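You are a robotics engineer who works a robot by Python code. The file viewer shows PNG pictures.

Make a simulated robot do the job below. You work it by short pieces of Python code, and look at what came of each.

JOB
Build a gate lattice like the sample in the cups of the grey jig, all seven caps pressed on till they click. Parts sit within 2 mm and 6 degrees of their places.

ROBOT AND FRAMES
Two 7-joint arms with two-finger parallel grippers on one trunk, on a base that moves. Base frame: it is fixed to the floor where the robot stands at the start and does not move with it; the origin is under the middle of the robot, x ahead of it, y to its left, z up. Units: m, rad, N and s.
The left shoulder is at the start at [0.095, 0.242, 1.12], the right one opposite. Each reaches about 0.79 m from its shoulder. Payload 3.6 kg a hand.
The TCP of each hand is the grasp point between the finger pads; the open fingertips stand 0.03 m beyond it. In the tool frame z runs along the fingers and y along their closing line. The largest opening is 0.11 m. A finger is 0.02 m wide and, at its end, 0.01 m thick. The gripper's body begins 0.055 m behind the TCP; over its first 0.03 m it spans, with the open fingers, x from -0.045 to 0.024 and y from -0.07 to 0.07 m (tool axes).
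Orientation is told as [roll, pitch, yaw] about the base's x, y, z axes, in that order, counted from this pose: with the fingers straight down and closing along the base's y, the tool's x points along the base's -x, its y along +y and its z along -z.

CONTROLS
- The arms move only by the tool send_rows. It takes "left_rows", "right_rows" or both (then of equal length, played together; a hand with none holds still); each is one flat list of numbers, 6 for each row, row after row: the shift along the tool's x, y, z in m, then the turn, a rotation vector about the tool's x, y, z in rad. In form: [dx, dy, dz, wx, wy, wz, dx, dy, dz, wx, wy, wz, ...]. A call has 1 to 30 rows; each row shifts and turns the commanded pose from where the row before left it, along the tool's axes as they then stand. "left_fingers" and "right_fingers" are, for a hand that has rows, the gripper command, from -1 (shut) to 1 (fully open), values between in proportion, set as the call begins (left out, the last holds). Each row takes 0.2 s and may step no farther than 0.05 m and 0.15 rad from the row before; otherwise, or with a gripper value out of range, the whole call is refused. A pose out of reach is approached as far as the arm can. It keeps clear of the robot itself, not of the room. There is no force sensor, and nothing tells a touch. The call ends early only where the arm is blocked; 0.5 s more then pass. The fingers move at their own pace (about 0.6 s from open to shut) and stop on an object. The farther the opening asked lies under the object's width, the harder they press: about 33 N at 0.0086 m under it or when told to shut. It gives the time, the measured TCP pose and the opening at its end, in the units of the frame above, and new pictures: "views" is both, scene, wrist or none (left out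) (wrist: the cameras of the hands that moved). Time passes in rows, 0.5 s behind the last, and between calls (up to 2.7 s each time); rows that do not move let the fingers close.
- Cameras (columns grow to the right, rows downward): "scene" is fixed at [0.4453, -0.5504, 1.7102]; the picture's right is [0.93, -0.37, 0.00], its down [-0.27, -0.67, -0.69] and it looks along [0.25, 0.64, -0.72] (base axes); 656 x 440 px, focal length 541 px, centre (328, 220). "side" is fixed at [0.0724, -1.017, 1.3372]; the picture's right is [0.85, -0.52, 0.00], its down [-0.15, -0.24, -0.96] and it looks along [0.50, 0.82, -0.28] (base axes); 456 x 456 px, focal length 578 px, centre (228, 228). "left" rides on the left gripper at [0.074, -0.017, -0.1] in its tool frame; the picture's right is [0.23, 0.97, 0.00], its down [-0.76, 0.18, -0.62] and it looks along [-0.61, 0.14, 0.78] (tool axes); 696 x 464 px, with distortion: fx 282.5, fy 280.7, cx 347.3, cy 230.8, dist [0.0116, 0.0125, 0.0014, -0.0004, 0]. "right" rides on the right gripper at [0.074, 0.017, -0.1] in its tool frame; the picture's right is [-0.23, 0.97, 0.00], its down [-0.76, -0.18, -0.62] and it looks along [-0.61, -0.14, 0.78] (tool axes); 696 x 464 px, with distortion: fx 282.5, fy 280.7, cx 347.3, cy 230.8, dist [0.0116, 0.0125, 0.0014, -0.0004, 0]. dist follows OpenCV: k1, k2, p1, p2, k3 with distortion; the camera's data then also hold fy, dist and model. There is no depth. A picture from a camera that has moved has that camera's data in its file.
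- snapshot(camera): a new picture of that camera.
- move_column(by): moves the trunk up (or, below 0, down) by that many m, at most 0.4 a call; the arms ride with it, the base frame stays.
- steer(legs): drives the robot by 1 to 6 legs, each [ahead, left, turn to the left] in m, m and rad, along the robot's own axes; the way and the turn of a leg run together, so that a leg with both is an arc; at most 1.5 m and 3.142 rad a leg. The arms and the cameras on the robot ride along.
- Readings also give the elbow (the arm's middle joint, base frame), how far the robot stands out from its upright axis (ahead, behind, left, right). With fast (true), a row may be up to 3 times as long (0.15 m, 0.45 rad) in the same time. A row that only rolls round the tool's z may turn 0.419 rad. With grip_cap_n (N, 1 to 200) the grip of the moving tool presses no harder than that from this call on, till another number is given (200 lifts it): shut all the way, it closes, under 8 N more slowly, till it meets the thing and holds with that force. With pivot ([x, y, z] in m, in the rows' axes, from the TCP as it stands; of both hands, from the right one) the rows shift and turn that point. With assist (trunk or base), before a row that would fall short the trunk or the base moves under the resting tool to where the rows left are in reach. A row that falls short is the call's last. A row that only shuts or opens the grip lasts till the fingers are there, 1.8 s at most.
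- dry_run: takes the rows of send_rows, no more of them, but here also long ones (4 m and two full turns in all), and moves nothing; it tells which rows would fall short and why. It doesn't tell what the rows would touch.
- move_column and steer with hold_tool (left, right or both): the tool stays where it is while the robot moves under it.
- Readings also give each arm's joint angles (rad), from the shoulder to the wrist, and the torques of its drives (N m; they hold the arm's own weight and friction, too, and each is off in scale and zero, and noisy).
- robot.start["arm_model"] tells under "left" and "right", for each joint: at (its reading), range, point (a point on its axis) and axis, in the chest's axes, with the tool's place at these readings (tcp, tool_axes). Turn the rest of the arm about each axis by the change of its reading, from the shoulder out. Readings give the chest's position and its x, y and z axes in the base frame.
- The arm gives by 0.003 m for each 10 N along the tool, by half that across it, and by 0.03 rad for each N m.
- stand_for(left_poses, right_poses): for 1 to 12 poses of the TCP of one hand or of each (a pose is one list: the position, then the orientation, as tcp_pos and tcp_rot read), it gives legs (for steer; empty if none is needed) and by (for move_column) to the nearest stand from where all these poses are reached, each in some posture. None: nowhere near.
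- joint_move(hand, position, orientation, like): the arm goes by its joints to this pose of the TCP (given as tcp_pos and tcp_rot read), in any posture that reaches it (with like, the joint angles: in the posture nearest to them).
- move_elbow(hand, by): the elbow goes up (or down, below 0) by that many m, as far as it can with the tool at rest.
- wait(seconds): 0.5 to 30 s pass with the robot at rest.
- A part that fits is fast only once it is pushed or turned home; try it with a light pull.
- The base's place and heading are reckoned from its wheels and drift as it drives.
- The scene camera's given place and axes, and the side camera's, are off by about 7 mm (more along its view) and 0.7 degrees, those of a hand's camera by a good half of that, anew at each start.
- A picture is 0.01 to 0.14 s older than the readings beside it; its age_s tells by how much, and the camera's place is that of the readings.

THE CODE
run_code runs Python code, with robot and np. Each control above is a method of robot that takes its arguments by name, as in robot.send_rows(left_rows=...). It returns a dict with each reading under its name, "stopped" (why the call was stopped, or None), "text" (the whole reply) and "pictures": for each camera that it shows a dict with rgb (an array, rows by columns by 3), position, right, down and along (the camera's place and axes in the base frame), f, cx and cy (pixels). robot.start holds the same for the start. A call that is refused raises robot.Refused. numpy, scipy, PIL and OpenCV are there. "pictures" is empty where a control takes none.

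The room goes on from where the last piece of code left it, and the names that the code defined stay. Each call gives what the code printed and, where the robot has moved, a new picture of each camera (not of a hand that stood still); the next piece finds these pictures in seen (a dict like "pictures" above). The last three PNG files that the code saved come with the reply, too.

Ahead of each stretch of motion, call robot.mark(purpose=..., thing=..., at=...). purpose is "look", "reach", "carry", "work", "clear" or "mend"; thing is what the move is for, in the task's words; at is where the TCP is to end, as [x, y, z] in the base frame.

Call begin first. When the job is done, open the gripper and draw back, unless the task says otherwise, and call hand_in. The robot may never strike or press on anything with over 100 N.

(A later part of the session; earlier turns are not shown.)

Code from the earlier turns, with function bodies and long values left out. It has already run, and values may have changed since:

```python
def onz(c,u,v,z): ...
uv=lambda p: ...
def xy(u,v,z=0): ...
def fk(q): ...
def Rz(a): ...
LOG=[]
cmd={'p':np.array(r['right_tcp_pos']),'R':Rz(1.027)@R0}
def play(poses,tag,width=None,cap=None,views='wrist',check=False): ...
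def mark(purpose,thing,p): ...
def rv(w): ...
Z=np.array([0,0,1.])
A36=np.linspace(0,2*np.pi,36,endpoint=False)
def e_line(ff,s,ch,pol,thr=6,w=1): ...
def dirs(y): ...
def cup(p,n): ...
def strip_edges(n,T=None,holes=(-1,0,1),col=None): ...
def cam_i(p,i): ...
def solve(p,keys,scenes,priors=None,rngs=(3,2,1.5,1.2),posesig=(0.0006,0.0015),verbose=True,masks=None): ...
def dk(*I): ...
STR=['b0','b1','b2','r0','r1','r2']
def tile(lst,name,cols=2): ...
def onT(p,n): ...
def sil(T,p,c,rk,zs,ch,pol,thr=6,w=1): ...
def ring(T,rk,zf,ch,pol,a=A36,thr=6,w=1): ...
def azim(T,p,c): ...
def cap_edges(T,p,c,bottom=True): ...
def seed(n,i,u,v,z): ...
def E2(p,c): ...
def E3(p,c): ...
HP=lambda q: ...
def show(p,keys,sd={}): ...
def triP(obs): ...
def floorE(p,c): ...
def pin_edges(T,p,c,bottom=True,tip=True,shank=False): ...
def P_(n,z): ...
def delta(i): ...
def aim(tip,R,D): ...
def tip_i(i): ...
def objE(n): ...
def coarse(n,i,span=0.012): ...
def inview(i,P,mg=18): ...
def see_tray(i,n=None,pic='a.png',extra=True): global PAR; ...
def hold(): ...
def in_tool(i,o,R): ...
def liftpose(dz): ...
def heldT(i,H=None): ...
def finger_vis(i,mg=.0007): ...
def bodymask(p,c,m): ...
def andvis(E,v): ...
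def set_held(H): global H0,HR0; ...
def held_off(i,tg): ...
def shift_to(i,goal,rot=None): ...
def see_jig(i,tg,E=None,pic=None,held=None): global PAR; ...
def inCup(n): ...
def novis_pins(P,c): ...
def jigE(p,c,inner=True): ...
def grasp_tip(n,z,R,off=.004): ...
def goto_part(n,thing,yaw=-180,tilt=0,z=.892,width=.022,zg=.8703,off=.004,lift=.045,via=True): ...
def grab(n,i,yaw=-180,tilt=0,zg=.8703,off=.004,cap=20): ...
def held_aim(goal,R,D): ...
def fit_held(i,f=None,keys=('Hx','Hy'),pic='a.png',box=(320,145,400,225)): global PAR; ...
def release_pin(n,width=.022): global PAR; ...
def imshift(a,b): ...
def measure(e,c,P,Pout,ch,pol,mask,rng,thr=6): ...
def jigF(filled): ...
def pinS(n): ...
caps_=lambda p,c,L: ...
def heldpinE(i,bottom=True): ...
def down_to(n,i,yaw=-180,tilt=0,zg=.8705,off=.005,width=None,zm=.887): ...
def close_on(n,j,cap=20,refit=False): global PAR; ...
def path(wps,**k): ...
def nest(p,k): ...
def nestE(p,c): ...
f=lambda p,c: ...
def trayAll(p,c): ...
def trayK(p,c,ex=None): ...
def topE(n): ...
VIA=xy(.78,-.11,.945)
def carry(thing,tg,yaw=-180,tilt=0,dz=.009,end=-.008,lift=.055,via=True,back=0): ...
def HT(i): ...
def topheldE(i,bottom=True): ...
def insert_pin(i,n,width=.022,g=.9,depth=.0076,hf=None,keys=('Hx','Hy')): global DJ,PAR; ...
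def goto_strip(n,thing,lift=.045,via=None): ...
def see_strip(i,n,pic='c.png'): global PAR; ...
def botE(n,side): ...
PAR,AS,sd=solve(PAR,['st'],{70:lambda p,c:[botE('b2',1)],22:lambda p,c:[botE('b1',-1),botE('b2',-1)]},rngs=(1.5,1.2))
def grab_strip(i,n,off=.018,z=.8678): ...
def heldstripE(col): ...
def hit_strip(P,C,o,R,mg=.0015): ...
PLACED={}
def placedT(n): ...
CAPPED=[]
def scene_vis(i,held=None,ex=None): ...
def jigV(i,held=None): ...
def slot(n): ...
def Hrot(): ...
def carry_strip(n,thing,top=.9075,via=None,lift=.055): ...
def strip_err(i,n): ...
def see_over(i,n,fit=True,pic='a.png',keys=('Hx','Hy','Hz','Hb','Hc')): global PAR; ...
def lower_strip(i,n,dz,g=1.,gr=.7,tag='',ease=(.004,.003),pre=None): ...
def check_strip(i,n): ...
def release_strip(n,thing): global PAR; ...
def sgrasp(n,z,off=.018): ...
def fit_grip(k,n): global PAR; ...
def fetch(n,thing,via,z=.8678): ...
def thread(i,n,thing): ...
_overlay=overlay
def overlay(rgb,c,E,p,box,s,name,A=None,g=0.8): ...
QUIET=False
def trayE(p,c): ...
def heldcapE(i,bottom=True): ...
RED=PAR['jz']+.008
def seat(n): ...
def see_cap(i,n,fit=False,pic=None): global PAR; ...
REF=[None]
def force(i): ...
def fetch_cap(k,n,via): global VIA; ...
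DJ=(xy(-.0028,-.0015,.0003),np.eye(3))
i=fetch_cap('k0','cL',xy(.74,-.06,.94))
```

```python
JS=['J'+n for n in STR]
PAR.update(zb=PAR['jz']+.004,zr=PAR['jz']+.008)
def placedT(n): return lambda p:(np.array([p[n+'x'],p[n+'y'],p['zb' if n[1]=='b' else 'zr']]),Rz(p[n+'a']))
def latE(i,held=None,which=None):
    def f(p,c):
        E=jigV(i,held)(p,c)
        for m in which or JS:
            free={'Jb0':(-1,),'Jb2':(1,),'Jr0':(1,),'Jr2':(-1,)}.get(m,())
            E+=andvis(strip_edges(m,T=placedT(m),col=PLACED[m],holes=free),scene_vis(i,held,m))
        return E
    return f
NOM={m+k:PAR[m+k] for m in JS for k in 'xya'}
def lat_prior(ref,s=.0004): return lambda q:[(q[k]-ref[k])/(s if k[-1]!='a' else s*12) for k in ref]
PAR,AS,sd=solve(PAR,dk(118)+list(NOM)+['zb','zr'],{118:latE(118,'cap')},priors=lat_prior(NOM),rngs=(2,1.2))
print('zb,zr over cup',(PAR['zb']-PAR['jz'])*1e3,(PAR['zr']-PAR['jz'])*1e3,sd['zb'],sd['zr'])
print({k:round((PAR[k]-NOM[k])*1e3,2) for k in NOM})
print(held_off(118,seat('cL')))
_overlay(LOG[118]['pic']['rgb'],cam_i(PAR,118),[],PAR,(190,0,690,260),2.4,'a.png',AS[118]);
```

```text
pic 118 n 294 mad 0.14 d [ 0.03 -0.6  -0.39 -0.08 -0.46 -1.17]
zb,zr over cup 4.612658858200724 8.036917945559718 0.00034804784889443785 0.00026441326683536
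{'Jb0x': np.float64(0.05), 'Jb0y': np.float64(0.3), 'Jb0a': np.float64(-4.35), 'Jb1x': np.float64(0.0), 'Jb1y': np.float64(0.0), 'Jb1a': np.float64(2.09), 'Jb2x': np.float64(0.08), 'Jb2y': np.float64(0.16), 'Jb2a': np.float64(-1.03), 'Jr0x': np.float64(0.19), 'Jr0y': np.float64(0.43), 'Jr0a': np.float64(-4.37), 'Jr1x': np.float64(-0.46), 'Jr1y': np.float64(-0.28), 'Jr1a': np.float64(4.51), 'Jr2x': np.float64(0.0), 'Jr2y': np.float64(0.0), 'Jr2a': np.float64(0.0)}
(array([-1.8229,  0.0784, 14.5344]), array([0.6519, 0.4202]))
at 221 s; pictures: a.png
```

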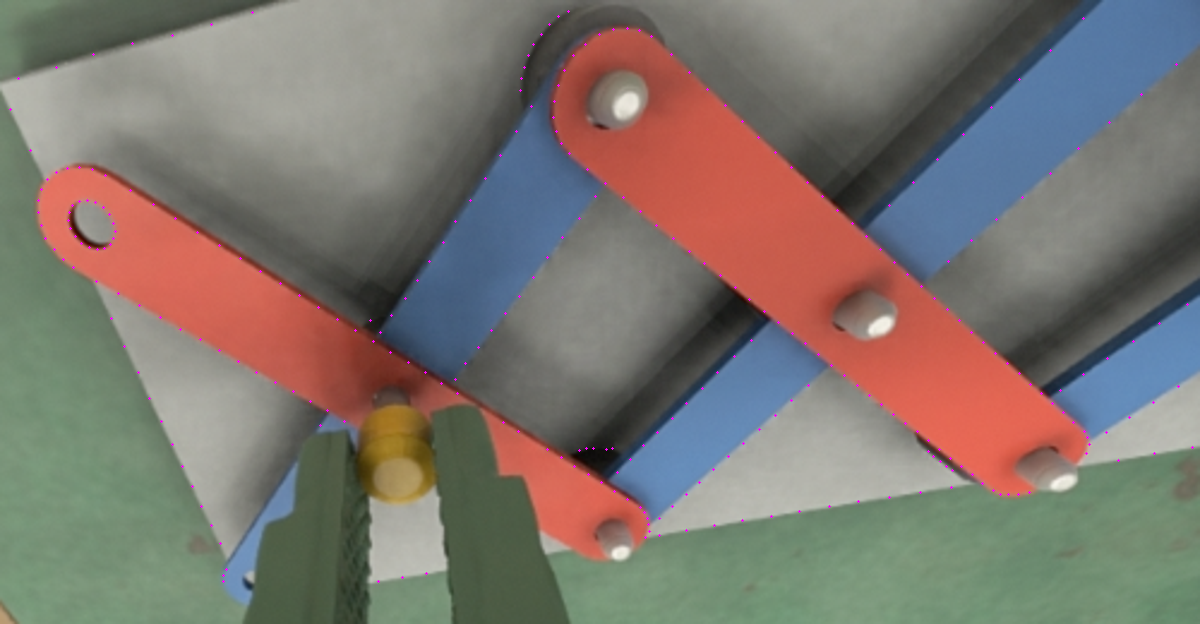

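```python
PAR['zb']=PAR['jz']+.0042;PAR['zr']=PAR['jz']+.0081;RED=PAR['zr']
def pin_xy(n):
    L=[]
    for m in JS:
        o,R=placedT(m)(PAR)
        for k in(-1,0,1):
            h=o+k*.07*R[:,0]
            if np.linalg.norm((h-cup(PAR,n))[:2])<.004: L.append(h)
    return np.mean(L,0)
def seat(n): o=pin_xy(n)*.7+cup(PAR,n)*.3;o[2]=RED+.0008;return o
def see_cap(i,n,fit=False,pic=None,lat=False):
    global PAR
    ref={k:PAR[k] for k in NOM}
    if lat: PAR,AS,sd=solve(PAR,dk(i)+list(NOM),{i:latE(i,'cap')},priors=lat_prior(ref,.0003),rngs=(3,1.2),verbose=False)
    else: PAR,AS,sd=solve(PAR,dk(i),{i:latE(i,'cap')},rngs=(3,1.2),verbose=False)
    q,A2,sd=solve(PAR,['Hx','Hy'],{i:heldcapE(i)},rngs=(2,1.2),masks={i:bodymask},verbose=False);d=np.array([q[k]-PAR[k] for k in ['Hx','Hy']])*1e3
    if fit: PAR=q
    o=held_off(i,seat(n));F=force(i)
    print('  cap-seat',o[0].round(2),'tilt',o[1].round(1),'in-grip',d.round(2),'delta',(uv(delta(i)[0])*1e3).round(2),'pts',sum(len(a[1]) for a in AS[i]),'F',F.round(1))
    if pic: _overlay(LOG[i]['pic']['rgb'],cam_i(PAR,i),heldcapE(i)(PAR,cam_i(PAR,i)),PAR,(310,135,400,225),7,pic,g=.7)
    return o[0],d
n='cL';t=seat(n)
i=play(path([shift_to(118,t+Z*.0115),shift_to(118,t+Z*.0085)],blend=.002,ease=(.003,.0025)),'tip '+n);REF[0]=i
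o,d=see_cap(i,n)
assert np.hypot(*o[:2])<1.2
e=HT(i)(PAR)[0]-t;e[2]=0
i=play(path([shift_to(i,t+.3*e+Z*.002)],ease=(.003,.0025)),'on '+n)
o,d=see_cap(i,n,pic='a.png')
```

```text
119 tip cL n 4 t 221.7 tip [0.6626 0.3168 0.9026] err mm [-3.2 -0.3 -1.2] mrad [-2.  5.  6.] op 0.0154 q [ 1.8   0.2  -1.58  1.18 -2.17  1.92  1.09] elb [0.67 0.03 1.12]
  cap-seat [-0.28  0.72  8.22] tilt [ 0.9 -0.5] in-grip [0.02 0.09] delta [-4.51 -0.88 -1.44] pts 287 F [ 0.  0. -0.]
120 on cL n 4 t 222.7 tip [0.6628 0.3163 0.8964] err mm [-4.7 -1.3 -2.2] mrad [-2.  5.  4.] op 0.0154 q [ 1.79  0.2  -1.58  1.19 -2.17  1.91  1.09] elb [0.67 0.03 1.11]
  cap-seat [-0.51  0.17  2.32] tilt [ 1.2 -0.9] in-grip [0.03 0.17] delta [-4.93 -0.92 -1.12] pts 283 F [-0.1  0.2  0.4]
at 223 s; pictures: scene, right, side, a.png
```

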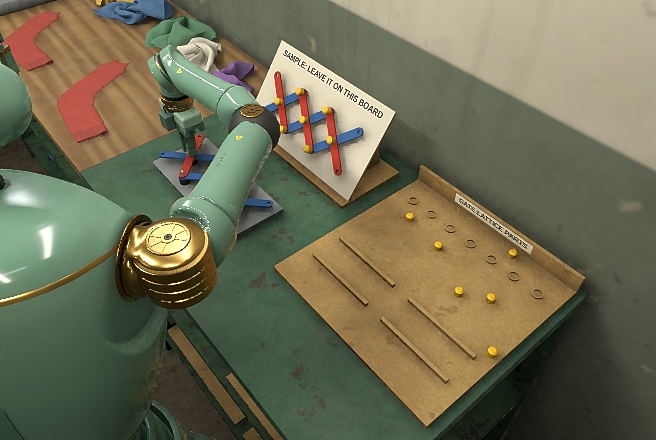

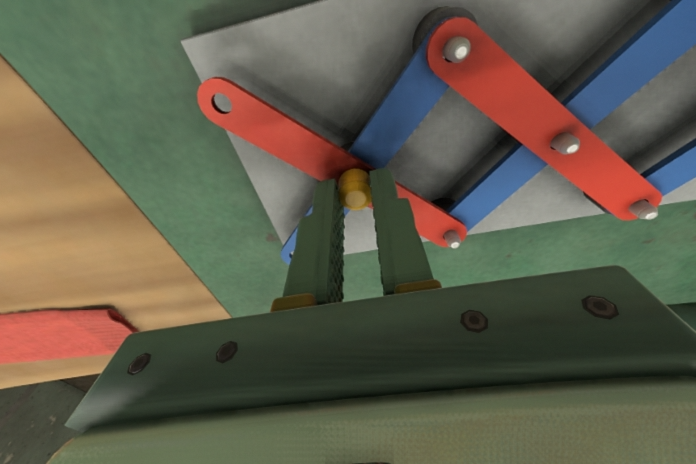

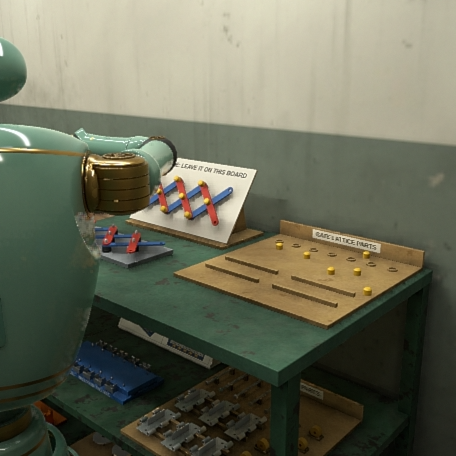

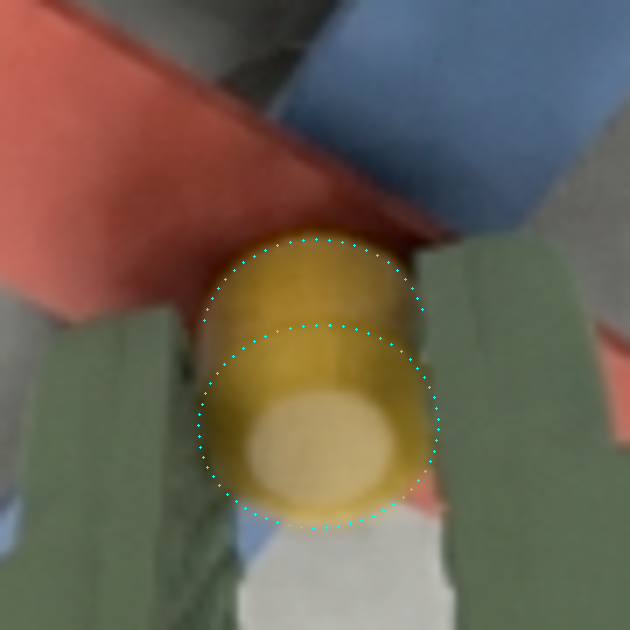

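```python
mark('work','cap',cmd['p']-Z*.0023)
def push(dz,n,rows=2):
    p0=cmd['p'].copy();fr=[(k+1)/rows for k in range(rows)]+[1]
    i=play([(p0-Z*dz*f,cmd['R'].copy()) for f in fr],'press '+n);return (i,)+see_cap(i,n)
tot=0
for s in [.002,.002,.002,.002]:
    i,o,d=push(s,'cL',1);tot+=s
    if abs(d[0])>1.0 or force(i)[2]>35: break
```

```text
121 press cL n 2 t 223.2 tip [0.6628 0.3163 0.8944] err mm [-3.3 -1.  -0.7] mrad [-2.  5.  6.] op 0.0154 q [ 1.78  0.2  -1.58  1.18 -2.17  1.9   1.09] elb [0.67 0.03 1.12]
  cap-seat [0.02 0.19 0.99] tilt [ 1.5 -1.1] in-grip [0.01 0.18] delta [-4.4  -0.91 -0.44] pts 281 F [-1.   0.3  1.5]
122 press cL n 2 t 223.8 tip [0.6628 0.3163 0.8924] err mm [-4.1  0.2  1. ] mrad [-0.  5.  4.] op 0.0154 q [ 1.78  0.2  -1.58  1.19 -2.17  1.9   1.1 ] elb [0.67 0.03 1.12]
  cap-seat [-0.38  0.14  0.21] tilt [ 0.3 -2.4] in-grip [-0.    0.21] delta [-4.81 -0.96  0.77] pts 281 F [-0.5  1.7  4. ]
123 press cL n 2 t 224.2 tip [0.6628 0.3163 0.8904] err mm [-4.2  0.1  2.9] mrad [3. 4. 3.] op 0.0154 q [ 1.78  0.2  -1.58  1.19 -2.18  1.9   1.1 ] elb [0.67 0.03 1.11]
  cap-seat [-0.49  0.16  0.05] tilt [-1.7 -3.8] in-grip [0.02 0.16] delta [-4.94 -0.95  2.61] pts 280 F [0.8 1.6 7.6]
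124 press cL n 2 t 224.7 tip [0.6628 0.3163 0.8884] err mm [-4.4  0.   4.9] mrad [4. 2. 3.] op 0.0154 q [ 1.78  0.2  -1.58  1.19 -2.18  1.9   1.1 ] elb [0.67 0.03 1.11]
  cap-seat [-0.5   0.15  0.01] tilt [-3.2 -5.1] in-grip [0.01 0.18] delta [-4.95 -0.96  4.57] pts 282 F [ 1.1  1.  12.1]
at 225 s; pictures: scene, side
```

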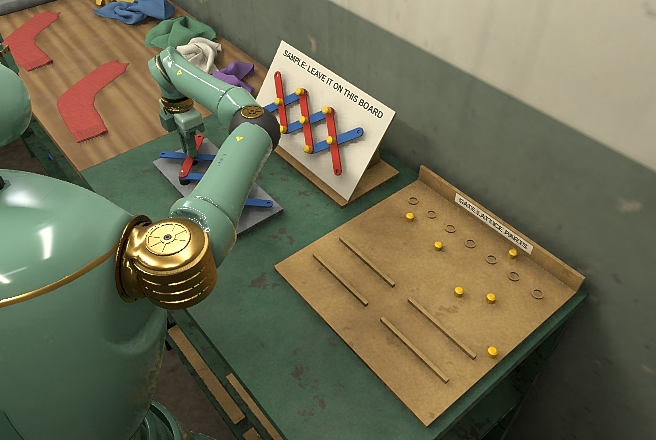

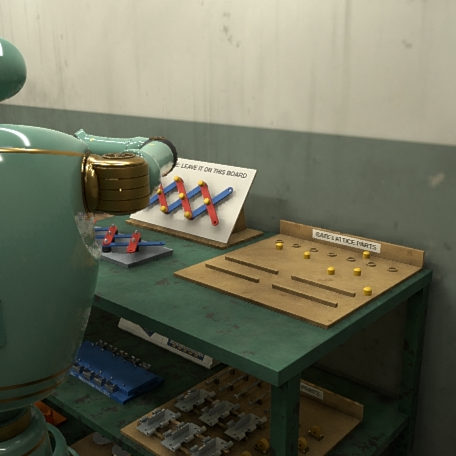

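```python
for s in [.003,.003,.003,.002]:
    i,o,d=push(s,'cL',1);tot+=s
    if abs(d[0])>1.0 or force(i)[2]>33 or o[2]<-.8: break
_overlay(LOG[i]['pic']['rgb'],cam_i(PAR,i),[],PAR,(310,135,400,225),7,'a.png',g=.6);
```

```text
125 press cL n 2 t 225.2 tip [0.6628 0.3163 0.8854] err mm [-4.4  0.   7.9] mrad [3. 2. 3.] op 0.0154 q [ 1.78  0.2  -1.58  1.18 -2.18  1.9   1.1 ] elb [0.67 0.02 1.12]
  cap-seat [-0.51  0.21  0.01] tilt [-3.4 -5. ] in-grip [0.03 0.18] delta [-4.96 -0.91  7.56] pts 283 F [ 0.6 -0.8 18.2]
126 press cL n 2 t 225.7 tip [0.6628 0.3163 0.8824] err mm [-4.5  0.3 10.6] mrad [5. 0. 1.] op 0.0155 q [ 1.78  0.2  -1.58  1.18 -2.18  1.89  1.1 ] elb [0.67 0.02 1.12]
  cap-seat [-0.56  0.3  -0.12] tilt [-4.5 -7. ] in-grip [-0.09  0.15] delta [-5.01 -0.82 10.44] pts 281 F [ 0.9 -1.8 24.2]
127 press cL n 2 t 226.2 tip [0.6628 0.3163 0.8794] err mm [-3.9  0.1  9.4] mrad [5. 2. 1.] op 0.0161 q [ 1.78  0.2  -1.58  1.18 -2.18  1.89  1.1 ] elb [0.67 0.03 1.11]
  cap-seat [-0.62  0.28 -2.81] tilt [-3.4 -5.9] in-grip [-1.24 -0.14] delta [-5.07 -0.83 10.75] pts 279 F [ 0.6 -2.5 25. ]
at 226 s; pictures: scene, right, side, a.png
```

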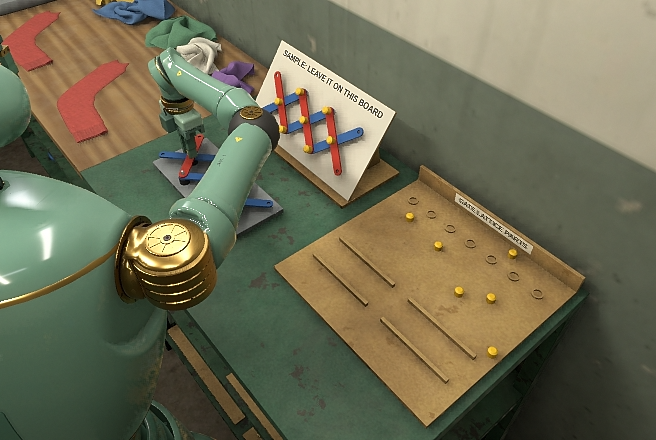

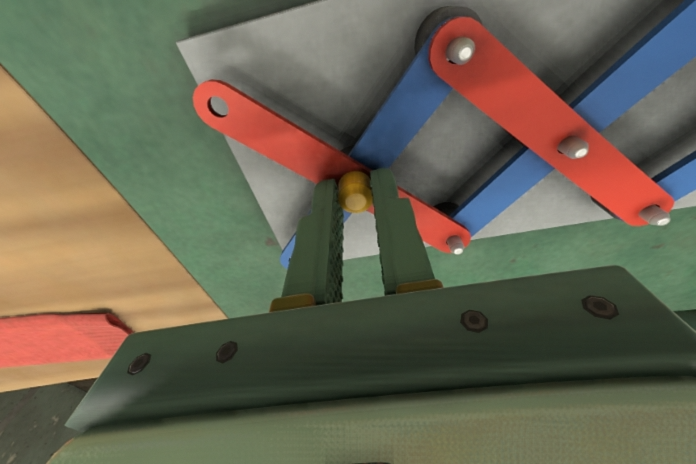

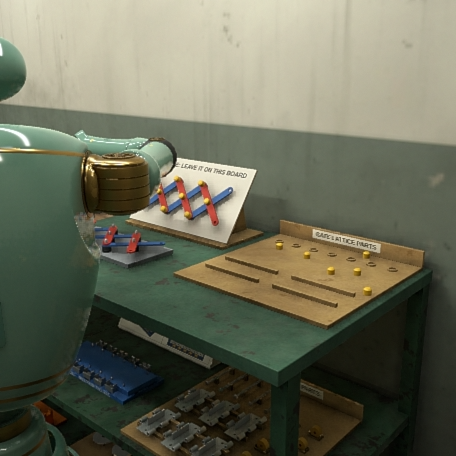

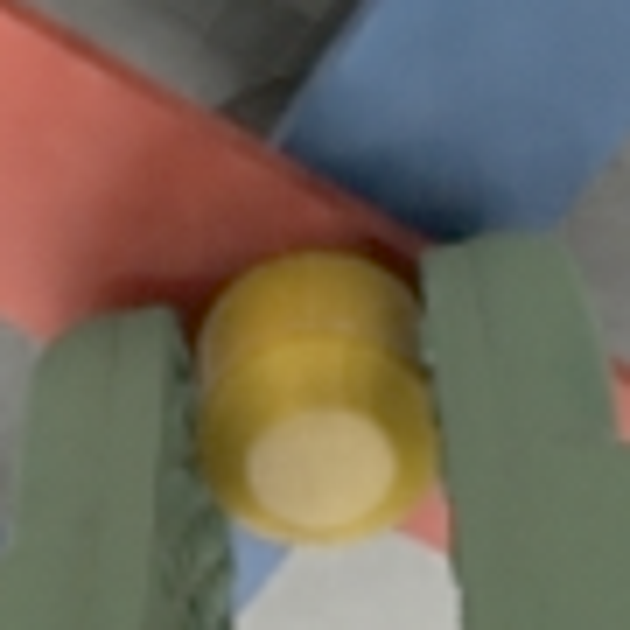

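```python
mark('work','cap',cmd['p']+Z*.0142)
i=play(path([liftpose(.0142)],ease=(.004,.003)),'pull cL')
o,d=see_cap(i,'cL')
def strip_lift(i,m,n):
    """height of strip m at pin n over its rest height (strip may tilt about its other pin)"""
    def T(p):
        o,R=placedT(m)(p); return o+Z*p['Lz'],R@rv([p['La'],p['Lb'],0])
    free={'Jb0':(-1,),'Jb2':(1,),'Jr0':(1,),'Jr2':(-1,)}.get(m,())
    f=lambda p,c:andvis(strip_edges(m,T=T,col=PLACED[m],holes=free),scene_vis(i,'cap',m))
    q,AS,sd=solve(dict(PAR,Lz=0.,La=0.,Lb=0.),['Lz','Lb','La'],{i:f},rngs=(4,3,2,1.2),verbose=False,priors=lambda q:[q['La']/.01])
    o,R=T(q);k=(cup(PAR,n)-o)@R[:,0];return round((q['Lz']+k*R[2,0])*1e3,2),round(q['Lb']*1e3,1)
print([strip_lift(k,m,'cL') for k in (127,i) for m in ('Jr0','Jb0')])
tile([(127,(190,70,480,275),3,.8),(i,(190,70,480,275),3,.8)],'a.png')
```

```text
128 pull cL n 4 t 227.3 tip [0.6628 0.3163 0.8936] err mm [-3.   0.4 -2.1] mrad [-2.  8.  3.] op 0.0155 q [ 1.78  0.2  -1.58  1.18 -2.17  1.9   1.09] elb [0.67 0.03 1.11]
  cap-seat [-0.55  0.38 -2.37] tilt [3.3 2. ] in-grip [-1.35  0.12] delta [-4.96 -0.7  -3.01] pts 278 F [-1.2 -1.1 -2.4]
[(np.float64(-0.07), np.float64(1.5)), (np.float64(0.01), np.float64(-6.8)), (np.float64(0.64), np.float64(8.1)), (np.float64(1.28), np.float64(11.7))]
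at 227 s; pictures: scene, side, a.png
```

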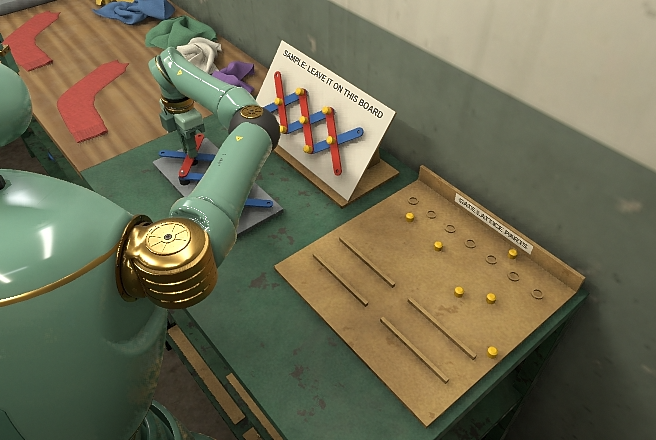

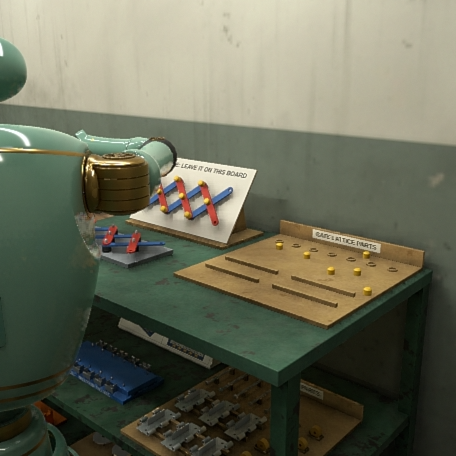

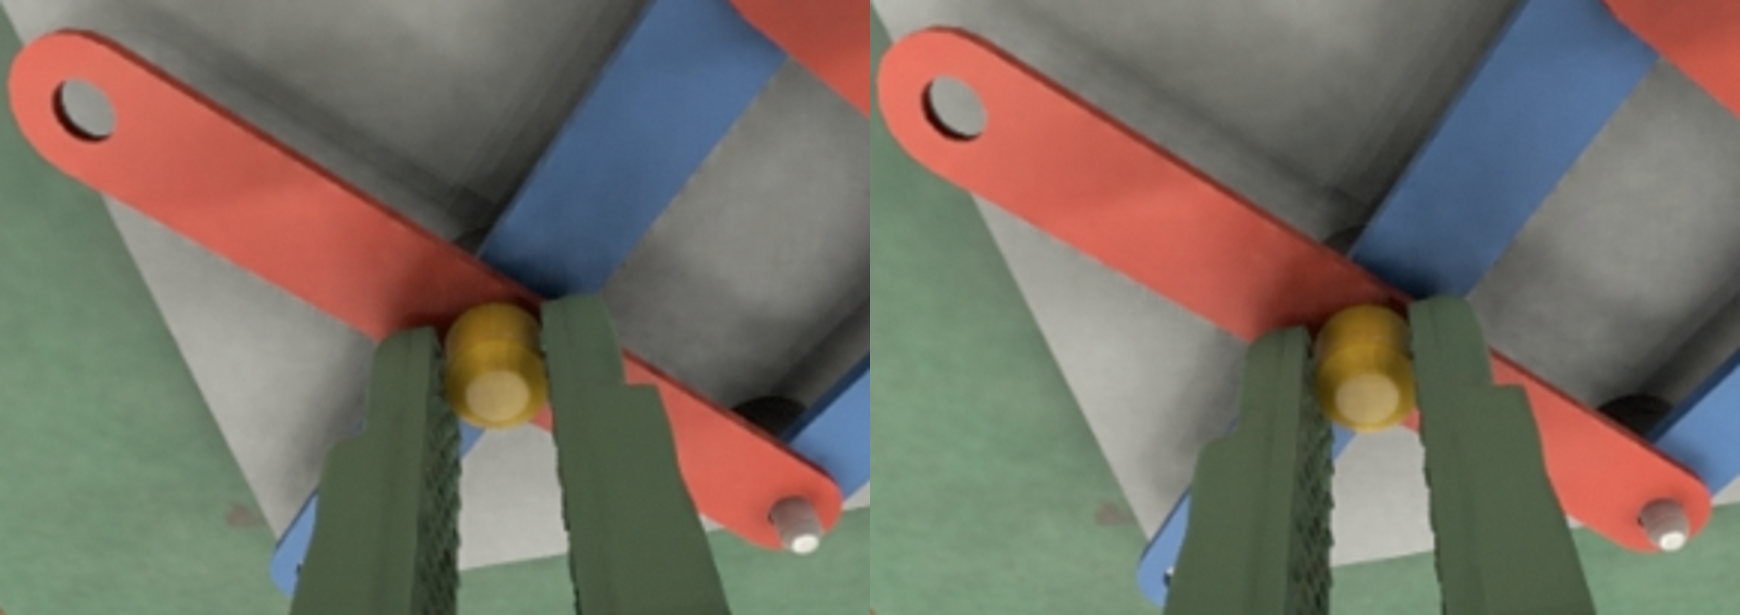

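```python
p0=cmd['p'].copy()
i=play([(p0+Z*.0018,cmd['R'].copy())]*3,'pull cL')
def see_pull(i,n,far):
    global PAR
    PAR,AS,sd=solve(PAR,dk(i),{i:latE(i,'cap',far)},rngs=(3,1.2),verbose=False)
    print('  cap-seat',held_off(i,seat(n))[0].round(2),'F',force(i).round(1))
for k in (127,128,i):
    see_pull(k,'cL',['Jb1','Jb2','Jr2']);print([strip_lift(k,m,'cL') for m in ('Jr0','Jb0')])
tile([(127,(190,70,480,275),3,.8),(i,(190,70,480,275),3,.8)],'a.png')
```

```text
129 pull cL n 3 t 227.9 tip [0.6628 0.3163 0.8954] err mm [-3.6 -0.6 -2.3] mrad [-2.  8.  3.] op 0.0155 q [ 1.79  0.2  -1.58  1.18 -2.17  1.9   1.09] elb [0.67 0.02 1.12]
  cap-seat [-0.66  0.31 -3.05] F [ 0.6 -2.5 25. ]
[(np.float64(-0.27), np.float64(2.9)), (np.float64(-0.18), np.float64(-8.5))]
  cap-seat [-0.19  0.34 -2.09] F [-1.2 -1.1 -2.4]
[(np.float64(0.46), np.float64(9.8)), (np.float64(0.81), np.float64(4.5))]
  cap-seat [-0.14  0.45  0.16] F [-1.6 -1.5 -3.1]
[(np.float64(2.76), np.float64(6.2)), (np.float64(2.61), np.float64(12.5))]
at 228 s; pictures: scene, side, a.png
```

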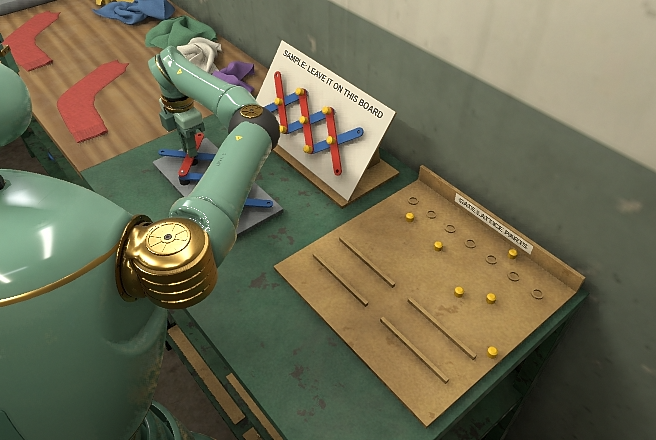

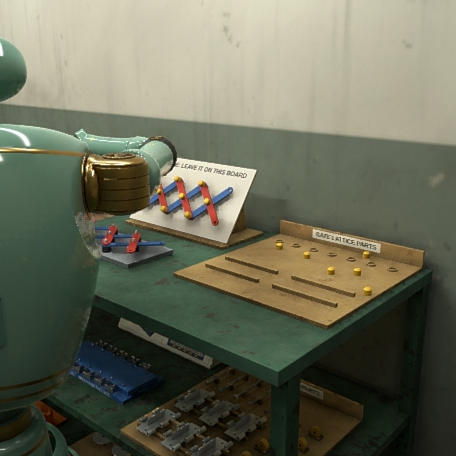

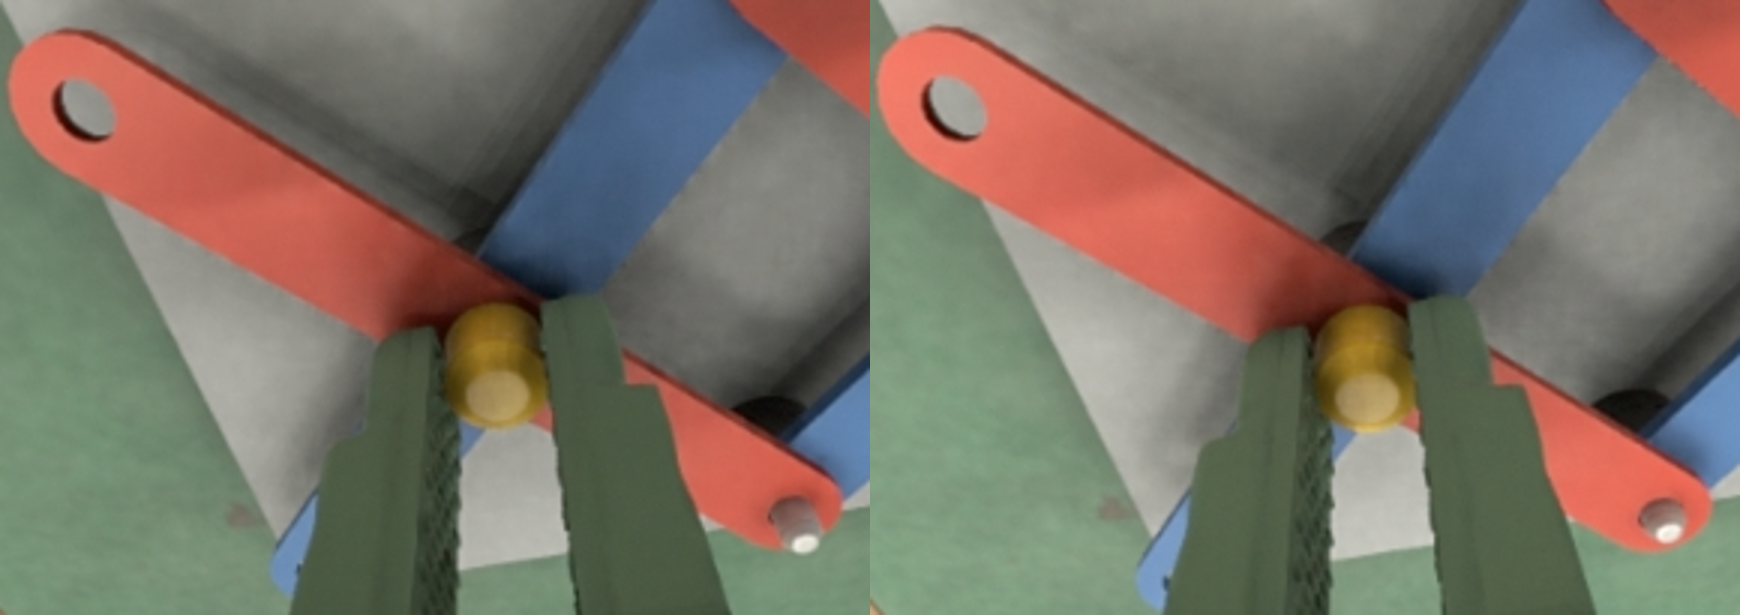

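```python
mark('work','cap',cmd['p']-Z*.0035)
i=play(path([liftpose(-.0052)],ease=(.003,.003)),'set down')
see_pull(i,'cL',['Jb1','Jb2','Jr2']);print([strip_lift(i,m,'cL') for m in ('Jr0','Jb0')])
mark('clear','cap',cmd['p']+Z*.04)
i=play(hold(),'open',width=.03);CAPPED.append('cL')
PAR['kt']=.005
def capfull(T,vis):
    def f(p,c):
        a0,el=azim(T,p,c)
        E=[ring(T,'kr',lambda p:p['kh'],'yb',1,a0+np.pi+np.linspace(-1.2,1.2,20),thr=6),ring(T,'kt',lambda p:p['kH'],'b',1,A36,thr=4),ring(T,'kr',lambda p:p['kb'],'yel',1,a0+np.linspace(-1.2,1.2,20),thr=4)]
        return andvis(E,vis)
    return f
PAR['kb']=-.0008
q,_,sd=solve(PAR,['Hx','Hy','kt','kH','kb'],{120:capfull(HT(120),finger_vis(120))},rngs=(2,1.2),masks={120:bodymask});show(q,['Hx','Hy','kt','kH','kb'],sd)
for k in range(120,130):
    q2,_,sd=solve(q,['Hz','Hy'],{k:capfull(HT(k),finger_vis(k))},rngs=(4,2,1.2),masks={k:bodymask},verbose=False)
    print(k,'slip %.2f'%((q['Hz']-q2['Hz'])*1e3),(uv(HT(k)(q2)[0]-seat('cL'))*1e3).round(2),force(k)[2].round(0))
```

```text
130 set down n 3 t 228.7 tip [0.6628 0.3163 0.8902] err mm [-4.2 -0.8 -0.7] mrad [1. 4. 5.] op 0.0155 q [ 1.78  0.2  -1.58  1.19 -2.17  1.89  1.1 ] elb [0.67 0.02 1.11]
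  cap-seat [-0.39  0.24 -3.52] F [0.4 0.1 1.1]
[(np.float64(-0.53), np.float64(6.9)), (np.float64(0.14), np.float64(0.2))]
131 open n 1 t 229.3 tip [0.6628 0.3163 0.8902] err mm [-5.3 -0.7 -1.4] mrad [1. 4. 5.] op 0.0308 q [ 1.78  0.21 -1.58  1.19 -2.18  1.89  1.1 ] elb [0.67 0.02 1.11]
 pic 120 n 67 mad 0.18 d [0.45 0.37 0.53 0.83 0.19 1.02]
Hx 1.56(0.11), Hy -0.07(0.06), kt 4.63(0.05), kH 14.10(0.21), kb -1.07(0.29)
120 slip 0.00 [-0.51  0.07  2.32] 0.0
121 slip 0.05 [0.02 0.07 1.04] 2.0
122 slip 0.00 [-0.38  0.02  0.21] 4.0
123 slip 0.00 [-0.49  0.05  0.05] 8.0
124 slip 0.02 [-0.5   0.05  0.03] 12.0
125 slip 0.01 [-0.51  0.09  0.02] 18.0
126 slip 0.14 [-0.56  0.22  0.02] 24.0
127 slip 2.69 [-0.65  0.21 -0.37] 25.0
128 slip 3.46 [-0.16  0.27  1.37] -2.0
129 slip 3.45 [-0.11  0.34  3.61] -3.0
at 229 s; pictures: scene, right, side
```

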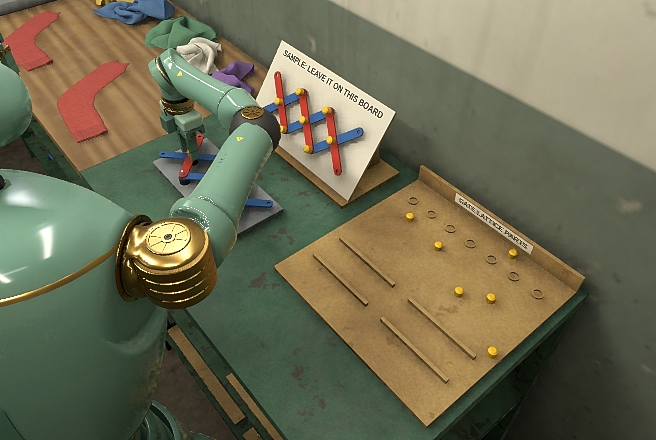

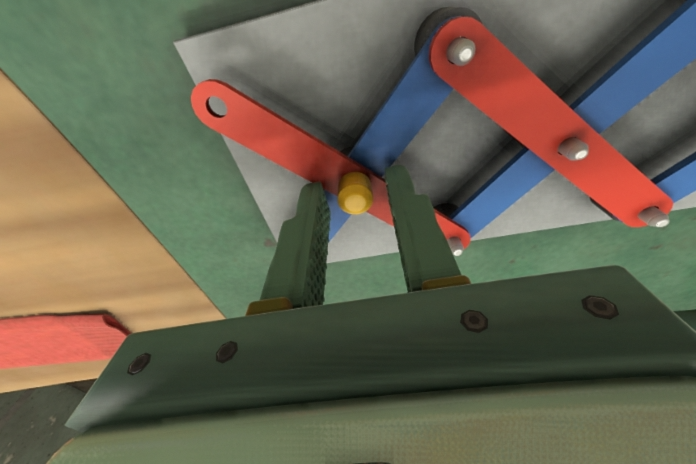

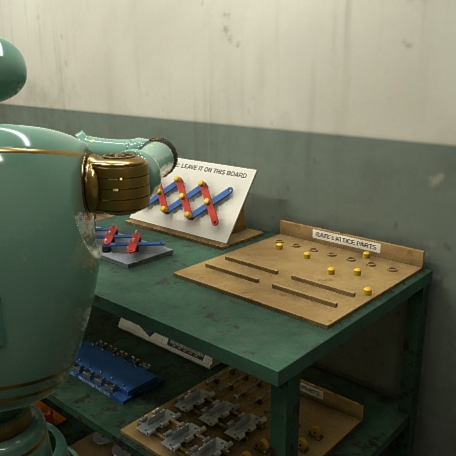

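```python
AT={'cL':('Jr0','Jb0'),'cFL':('Jr1','Jb0'),'cNL':('Jr0','Jb1'),'cM':('Jr1','Jb1'),'cFR':('Jr2','Jb1'),'cNR':('Jr1','Jb2'),'cR':('Jr2','Jb2')}
def fetch_cap(k,n,via):
    global VIA
    VIA=via;REF[0]=None
    i=goto_part(k,'cap',z=.884,width=.03,zg=.8635,off=.002,lift=.045)
    see_tray(i,k,None,False)
    j=down_to(k,i,zg=.8635,off=.002,zm=.876)
    c=close_on(k,j,cap=200);assert .013<LOG[c]['op']<.018
    i=carry('cap',seat(n),dz=.0165,end=0,lift=.06)
    see_cap(i,n,True,None,lat=True);return i
def rel(i,n):
    global PAR
    PAR,AS,sd=solve(PAR,dk(i),{i:jigV(i,'cap')},rngs=(3,1.2),verbose=False)
    q2,_,sd=solve(PAR,['Hz','Hy'],{i:capfull(HT(i),finger_vis(i))},rngs=(4,2,1.2),masks={i:bodymask},verbose=False)
    r=np.array([(HT(i)(q2)[0]-seat(n))[2]*1e3]+[strip_lift(i,m,n)[0] for m in AT[n]])
    print('  cap, red, blue heights',r.round(2),'slip %.2f'%((PAR['Hz']-q2['Hz'])*1e3),'F',force(i).round(1));return r
def fit_cap(i,n,Fgoal=20.):
    global DJ
    t=seat(n);e=HT(i)(PAR)[0]-t;e[2]=0;assert np.linalg.norm(e)<.004
    i=play(path([shift_to(i,t+.15*e+Z*.012),shift_to(i,t+.15*e+Z*.008)],blend=.002,ease=(.003,.0025)),'tip '+n);REF[0]=i
    o,d=see_cap(i,n);assert np.hypot(*o[:2])<1.3
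    DJ=(delta(i)[0],np.eye(3))
    e=HT(i)(PAR)[0]-t;e[2]=0
    p0,Rc=shift_to(i,t+.35*e)          # commanded pose with the cap just home
    mark('work','cap',p0)
    i=play(path([(p0+Z*.003,Rc),(p0-Z*.005,Rc)],blend=.001,ease=(.003,.003)),'press '+n)
    o,d=see_cap(i,n);F=force(i)[2];assert o[2]<1.6 and F<24
    more=float(np.clip((Fgoal-F)/max(F/(5+o[2]),2.1),0,6))*1e-3
    i=play(path([liftpose(-more)],ease=(.003,.003)),'press '+n);a=rel(i,n);hz=tip_i(i)[2]
    slip=max(0,-held_off(i,t)[0][2]*1e-3-.0003)
    up=p0+Z*(.0042-slip)
    i=play(path([(up,Rc)],ease=(.004,.003))+[(up,Rc)],'pull '+n);b=rel(i,n)
    print('  RISE cap, red, blue',(b-a).round(2))
    if not (b[0]-a[0]>1.0 and b[1]-a[1]>.55*(b[0]-a[0])): raise Exception('pull test unclear')
    i=play(path([(p0-Z*(.0012+slip),Rc)],ease=(.003,.003)),'set down');rel(i,n)
    mark('clear','cap',cmd['p']+Z*.045)
    i=play(hold(),'open',width=.03);CAPPED.append(n);return i
PAR.update(kt=q['kt'],kH=q['kH'],kb=q['kb'])
DT=(xy(-.0036,-.001,-.0006),np.eye(3));DJ=(xy(-.0042,-.001,-.001),np.eye(3))
i=fetch_cap('k1','cFL',xy(.76,-.09,.94))
i=fit_cap(i,'cFL')
```

```text
132 above k1 n 23 t 234.1 tip [ 0.9269 -0.1461  0.8846] err mm [-3.4 -0.5  0.5] mrad [-1.  5.  6.] op 0.0308 q [ 1.78  1.34 -1.62  1.31 -2.14  1.84  0.12] elb [ 0.69 -0.31  1.12]
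 pic 132 n 317 mad 0.10 d [-0.25 -0.96 -0.97 -0.58  0.88 -0.45]
   k1 score 39 at [ 0.9253 -0.1471] moved [-0.02  0.02] n 47
  tip - part [-2.38 -0.26 24.73] delta [-4.   -1.23 -0.67] [-1.9  5.1  4.4]
133 at k1 n 5 t 235.7 tip [ 0.9273 -0.1459  0.8642] err mm [-4.7  0.7 -0.5] mrad [1. 5. 5.] op 0.0308 q [ 1.73  1.33 -1.62  1.31 -2.1   1.77  0.15] elb [ 0.69 -0.31  1.11]
 pic 133 n 286 mad 0.07 d [ 0.79 -0.69 -0.24 -1.2   0.39 -0.55]
  in tool [ 3.0193  0.6905 34.1548] refit moves 0.11 44 delta [-5.   -0.55 -0.8 ]
134 grip k1 n 1 t 236.4 tip [ 0.9273 -0.1459  0.8642] err mm [-4.3  0.6 -0.4] mrad [1. 5. 5.] op 0.0153 q [ 1.73  1.33 -1.62  1.31 -2.1   1.77  0.15] elb [ 0.69 -0.31  1.11]
135 over n 23 t 241.4 tip [0.7099 0.2664 0.9097] err mm [-4.4 -1.4 -1.5] mrad [-1.  5.  5.] op 0.0153 q [ 1.8   0.39 -1.57  1.3  -2.18  1.93  1.01] elb [ 0.7  -0.02  1.12]
  cap-seat [-0.76 -0.36 15.63] tilt [-1.   0.5] in-grip [-0.42  0.08] delta [-4.44 -1.24 -1.85] pts 405 F [0. 0. 0.]
136 tip cFL n 4 t 242.5 tip [0.7105 0.2667 0.9021] err mm [-3.1  0.2 -2.8] mrad [-1.  5.  5.] op 0.0153 q [ 1.79  0.38 -1.57  1.3  -2.18  1.92  1.02] elb [ 0.7  -0.03  1.12]
  cap-seat [0.27 0.54 8.54] tilt [-0.6  0.8] in-grip [-0.   -0.07] delta [-4.06 -0.65 -1.31] pts 388 F [ 0.  0. -0.]
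137 press cFL n 5 t 243.8 tip [0.7103 0.2664 0.8885] err mm [-4.2 -0.2  3.6] mrad [ 0. -2.  2.] op 0.0153 q [ 1.77  0.39 -1.57  1.3  -2.19  1.9   1.03] elb [ 0.7  -0.02  1.12]
  cap-seat [-0.25  0.07  0.28] tilt [-7.5 -1.7] in-grip [ 0.01 -0.06] delta [-4.43 -0.78  3.95] pts 346 F [ 2.1 -1.1 11.5]
138 press cFL n 3 t 244.6 tip [0.7103 0.2664 0.8846] err mm [-4.2 -0.3  7.4] mrad [ 2. -2.  2.] op 0.0153 q [ 1.77  0.39 -1.57  1.3  -2.19  1.9   1.03] elb [ 0.7  -0.03  1.11]
  cap, red, blue heights [ 0.23 -3.5  -3.22] slip 0.08 F [ 1.7 -1.3 20.5]
139 pull cFL n 5 t 245.7 tip [0.7103 0.2664 0.8977] err mm [-3.8 -0.4 -2.9] mrad [-1.  3.  7.] op 0.0153 q [ 1.78  0.39 -1.57  1.31 -2.19  1.91  1.03] elb [ 0.7  -0.02  1.12]
  cap, red, blue heights [3.36 1.14 7.59] slip 0.13 F [ 0.3  0.6 -2.3]
  RISE cap, red, blue [ 3.13  4.64 10.81]
140 set down n 3 t 246.5 tip [0.7103 0.2664 0.8923] err mm [-2.9 -0.4  0.3] mrad [1. 5. 5.] op 0.0153 q [ 1.77  0.39 -1.57  1.3  -2.19  1.9   1.02] elb [ 0.7  -0.02  1.11]
  cap, red, blue heights [ 0.5  -3.72  4.03] slip 0.13 F [-0.6 -0.4  2.7]
141 open n 1 t 247.4 tip [0.7103 0.2664 0.8923] err mm [-3.   0.5 -1. ] mrad [-1.  8.  3.] op 0.0307 q [ 1.77  0.39 -1.57  1.3  -2.19  1.9   1.03] elb [ 0.7  -0.02  1.11]
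at 247 s; pictures: scene, right, side
```

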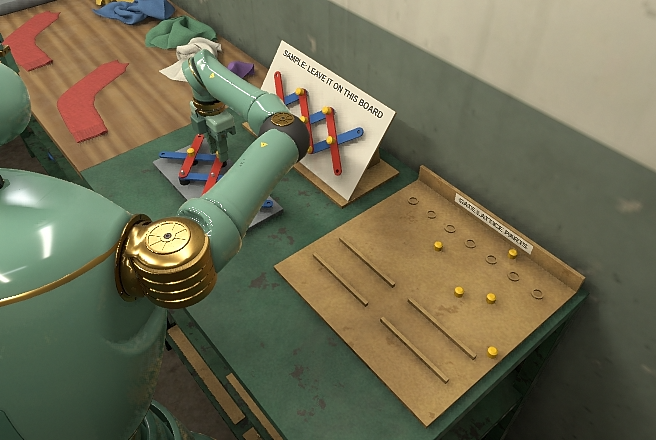

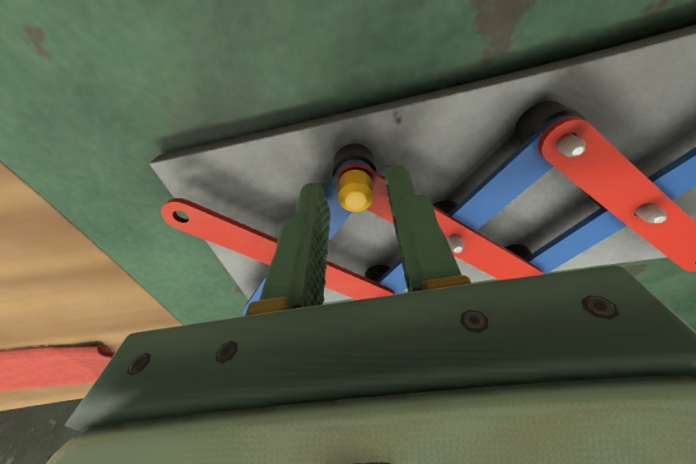

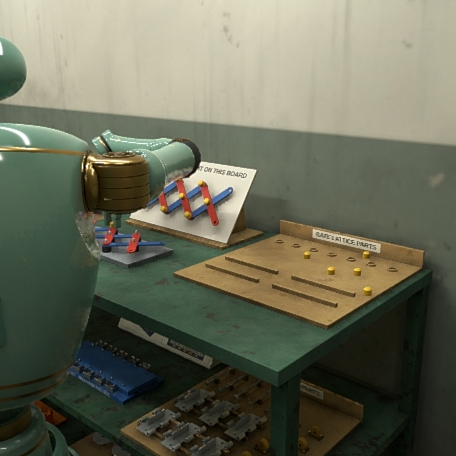

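```python
tile([(k,(315,135,395,220),6,.55) for k in (138,139,141)],'a.png',3)
```

```text
at 247 s; pictures: a.png
```

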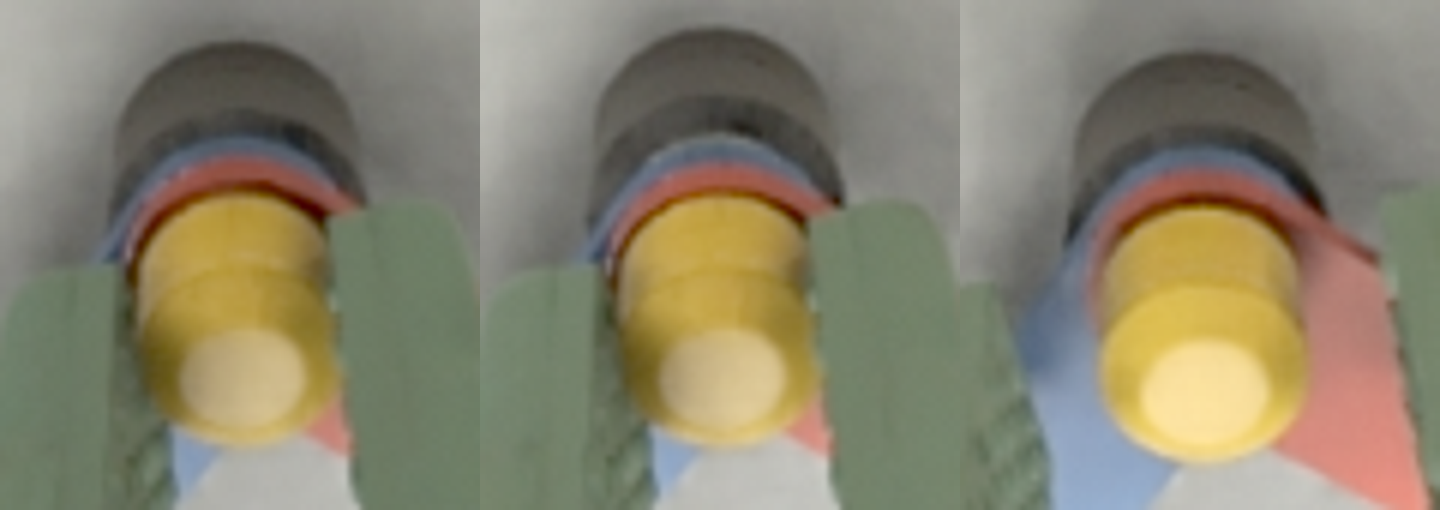

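```python
def strip_lift(i,m,n):
    def T(p):
        o,R=placedT(m)(p); return o+Z*p['Lz'],R
    near=lambda P,c:np.linalg.norm((P-cup(PAR,n))[:,:2],axis=1)<.04
    def f(p,c):
        E=strip_edges(m,T=T,col=PLACED[m],holes=())
        for k in(-1,1): E.append(e_line(lambda p,k=k:(T(p)[0]+k*p['sw']*T(p)[1][:,1],T(p)[1][:,0],k*T(p)[1][:,1]),np.linspace(-.069,.069,110),PLACED[m],1))
        return andvis(andvis(andvis(E,scene_vis(i,'cap',m)),near),finger_vis(i,.001))
    q,AS,sd=solve(dict(PAR,Lz=.001),['Lz'],{i:f},rngs=(3,2,1.2),verbose=False,masks={i:bodymask});return round(q['Lz']*1e3,2),sum(len(a[1]) for a in AS[i])
print([[strip_lift(k,m,'cFL') for m in AT['cFL']] for k in (138,139,140)])
def fit_cap(i,n,Fgoal=20.):
    global DJ
    t=seat(n);e=HT(i)(PAR)[0]-t;e[2]=0;assert np.linalg.norm(e)<.004
    i=play(path([shift_to(i,t+.15*e+Z*.012),shift_to(i,t+.15*e+Z*.008)],blend=.002,ease=(.003,.0025)),'tip '+n);REF[0]=i
    o,d=see_cap(i,n);assert np.hypot(*o[:2])<1.3
    DJ=(delta(i)[0],np.eye(3))
    e=HT(i)(PAR)[0]-t;e[2]=0
    p0,Rc=shift_to(i,t+.35*e);G['p0']=p0
    mark('work','cap',p0)
    i=play(path([(p0+Z*.003,Rc),(p0-Z*.005,Rc)],blend=.001,ease=(.003,.003)),'press '+n)
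    o,d=see_cap(i,n);F=force(i)[2];assert o[2]<1.6 and F<24
    more=float(np.clip((Fgoal-F)/max(F/(5+o[2]),2.1),0,6))*1e-3
    i=ia=play(path([liftpose(-more)],ease=(.003,.003)),'press '+n);a=rel(i,n)
    slip=max(0,-held_off(i,t)[0][2]*1e-3-.0003)
    up=p0+Z*(.0036-slip)
    i=play(path([(up,Rc)],ease=(.004,.003))+[(up,Rc)],'pull '+n);b=rel(i,n)
    print('  RISE cap, red, blue',(b-a).round(2));tile([(k,(305,135,405,225),4,.55) for k in (ia,i)],'pull_%s.png'%n)
    if not (b[0]-a[0]>1.0 and b[1]-a[1]>.55*(b[0]-a[0])): raise Exception('pull test unclear')
    i=play(path([(p0-Z*(.0012+slip),Rc)],ease=(.003,.003)),'set down');rel(i,n)
    mark('clear','cap',cmd['p']+Z*.045)
    i=play(hold(),'open',width=.03);CAPPED.append(n);return i
G={}
DT=(xy(-.0042,-.001,-.0006),np.eye(3))
i=fetch_cap('k2','cNL',xy(.75,-.09,.94))
i=fit_cap(i,'cNL')
```

```text
[[(np.float64(-0.16), 3), (np.float64(0.87), 2)], [(np.float64(-0.54), 7), (np.float64(0.33), 1)], [(np.float64(-4.21), 12), (np.float64(0.86), 0)]]
142 above k2 n 22 t 252.2 tip [ 0.913  -0.2413  0.8846] err mm [-2.5 -0.8  0.5] mrad [-1.  8.  3.] op 0.0307 q [ 1.74  1.55 -1.57  1.36 -2.15  1.86 -0.06] elb [ 0.65 -0.36  1.11]
 pic 142 n 411 mad 0.09 d [-0.11 -0.81 -0.05 -0.51 -0.01  0.44]
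   k2 score 36 at [ 0.9108 -0.2423] moved [0.   0.01] n 38
  tip - part [-1.72 -0.47 25.18] delta [-3.92 -1.46 -0.22] [-2.2  6.8  2.6]
143 at k2 n 5 t 253.6 tip [ 0.9128 -0.2408  0.8637] err mm [-2.4 -0.9  0.5] mrad [-1.  8.  3.] op 0.0307 q [ 1.7   1.54 -1.59  1.35 -2.1   1.77 -0.02] elb [ 0.65 -0.36  1.11]
 pic 143 n 357 mad 0.08 d [-0.05 -0.37  0.   -0.25  0.19  0.09]
  in tool [ 1.1916  0.3392 34.4295] refit moves 0.08 43 delta [-3.08 -1.11 -0.08]
144 grip k2 n 1 t 254.2 tip [ 0.9128 -0.2408  0.8637] err mm [-2.4 -1.2  0.2] mrad [-1.  8.  3.] op 0.0159 q [ 1.7   1.54 -1.59  1.35 -2.1   1.77 -0.02] elb [ 0.65 -0.36  1.11]
145 over n 24 t 259.3 tip [0.6128 0.2667 0.9103] err mm [-4.3  0.5 -0.8] mrad [-3. -0.  3.] op 0.0159 q [ 1.74  0.34 -1.47  1.57 -2.3   2.04  1.28] elb [ 0.69 -0.01  1.11]
  cap-seat [-0.33  0.4  16.52] tilt [-6.7  1.1] in-grip [-0.26 -0.19] delta [-4.06 -0.5  -1.29] pts 261 F [0. 0. 0.]
146 tip cNL n 4 t 260.4 tip [0.6131 0.2663 0.9018] err mm [-3.4 -1.1 -0.7] mrad [-5.  2.  3.] op 0.0159 q [ 1.72  0.34 -1.48  1.58 -2.3   2.02  1.29] elb [ 0.69 -0.01  1.1 ]
  cap-seat [-0.81 -0.36  8.64] tilt [-4.7  2.4] in-grip [ 0.03 -0.01] delta [-4.82 -0.91 -0.65] pts 247 F [ 0.  0. -0.]
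147 press cNL n 5 t 261.6 tip [0.6136 0.2666 0.8881] err mm [-3.2  0.4  4. ] mrad [-2.  2.  3.] op 0.0159 q [ 1.7   0.34 -1.48  1.57 -2.31  2.    1.29] elb [ 0.69 -0.01  1.1 ]
  cap-seat [-0.43  0.51 -0.89] tilt [-4.   0.3] in-grip [0.03 0.06] delta [-4.96 -0.29  3.46] pts 240 F [-1.8 -1.3 11. ]
148 press cNL n 2 t 262.1 tip [0.6136 0.2666 0.8848] err mm [-3.3  0.2  7.2] mrad [2. 0. 3.] op 0.0159 q [ 1.7   0.34 -1.48  1.57 -2.31  2.    1.29] elb [ 0.69 -0.01  1.1 ]
  cap, red, blue heights [-0.63 -0.29  0.3 ] slip 0.25 F [-1.6 -1.8 17.4]
149 pull cNL n 5 t 263.2 tip [0.6136 0.2666 0.8961] err mm [-4.9 -0.3 -0.9] mrad [-2.  5.  5.] op 0.0159 q [ 1.71  0.34 -1.48  1.57 -2.3   2.01  1.29] elb [ 0.69 -0.01  1.1 ]
  cap, red, blue heights [1.64 1.26 2.08] slip 0.25 F [-3.   0.8 -3.2]
  RISE cap, red, blue [2.27 1.55 1.78]
150 set down n 3 t 263.9 tip [0.6136 0.2666 0.8913] err mm [-4.2  1.1  0.4] mrad [-2.  5.  5.] op 0.0159 q [ 1.7   0.34 -1.48  1.57 -2.31  2.    1.29] elb [ 0.69 -0.01  1.1 ]
  cap, red, blue heights [-0.34 -0.12  0.49] slip 0.22 F [-3.3  0.5  0.4]
151 open n 1 t 264.6 tip [0.6136 0.2666 0.8913] err mm [-2.9 -1.8  0.8] mrad [-2.  5.  5.] op 0.0299 q [ 1.7   0.34 -1.48  1.57 -2.31  2.    1.29] elb [ 0.69 -0.01  1.1 ]
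at 265 s; pictures: scene, right, side, pull_cNL.png
```

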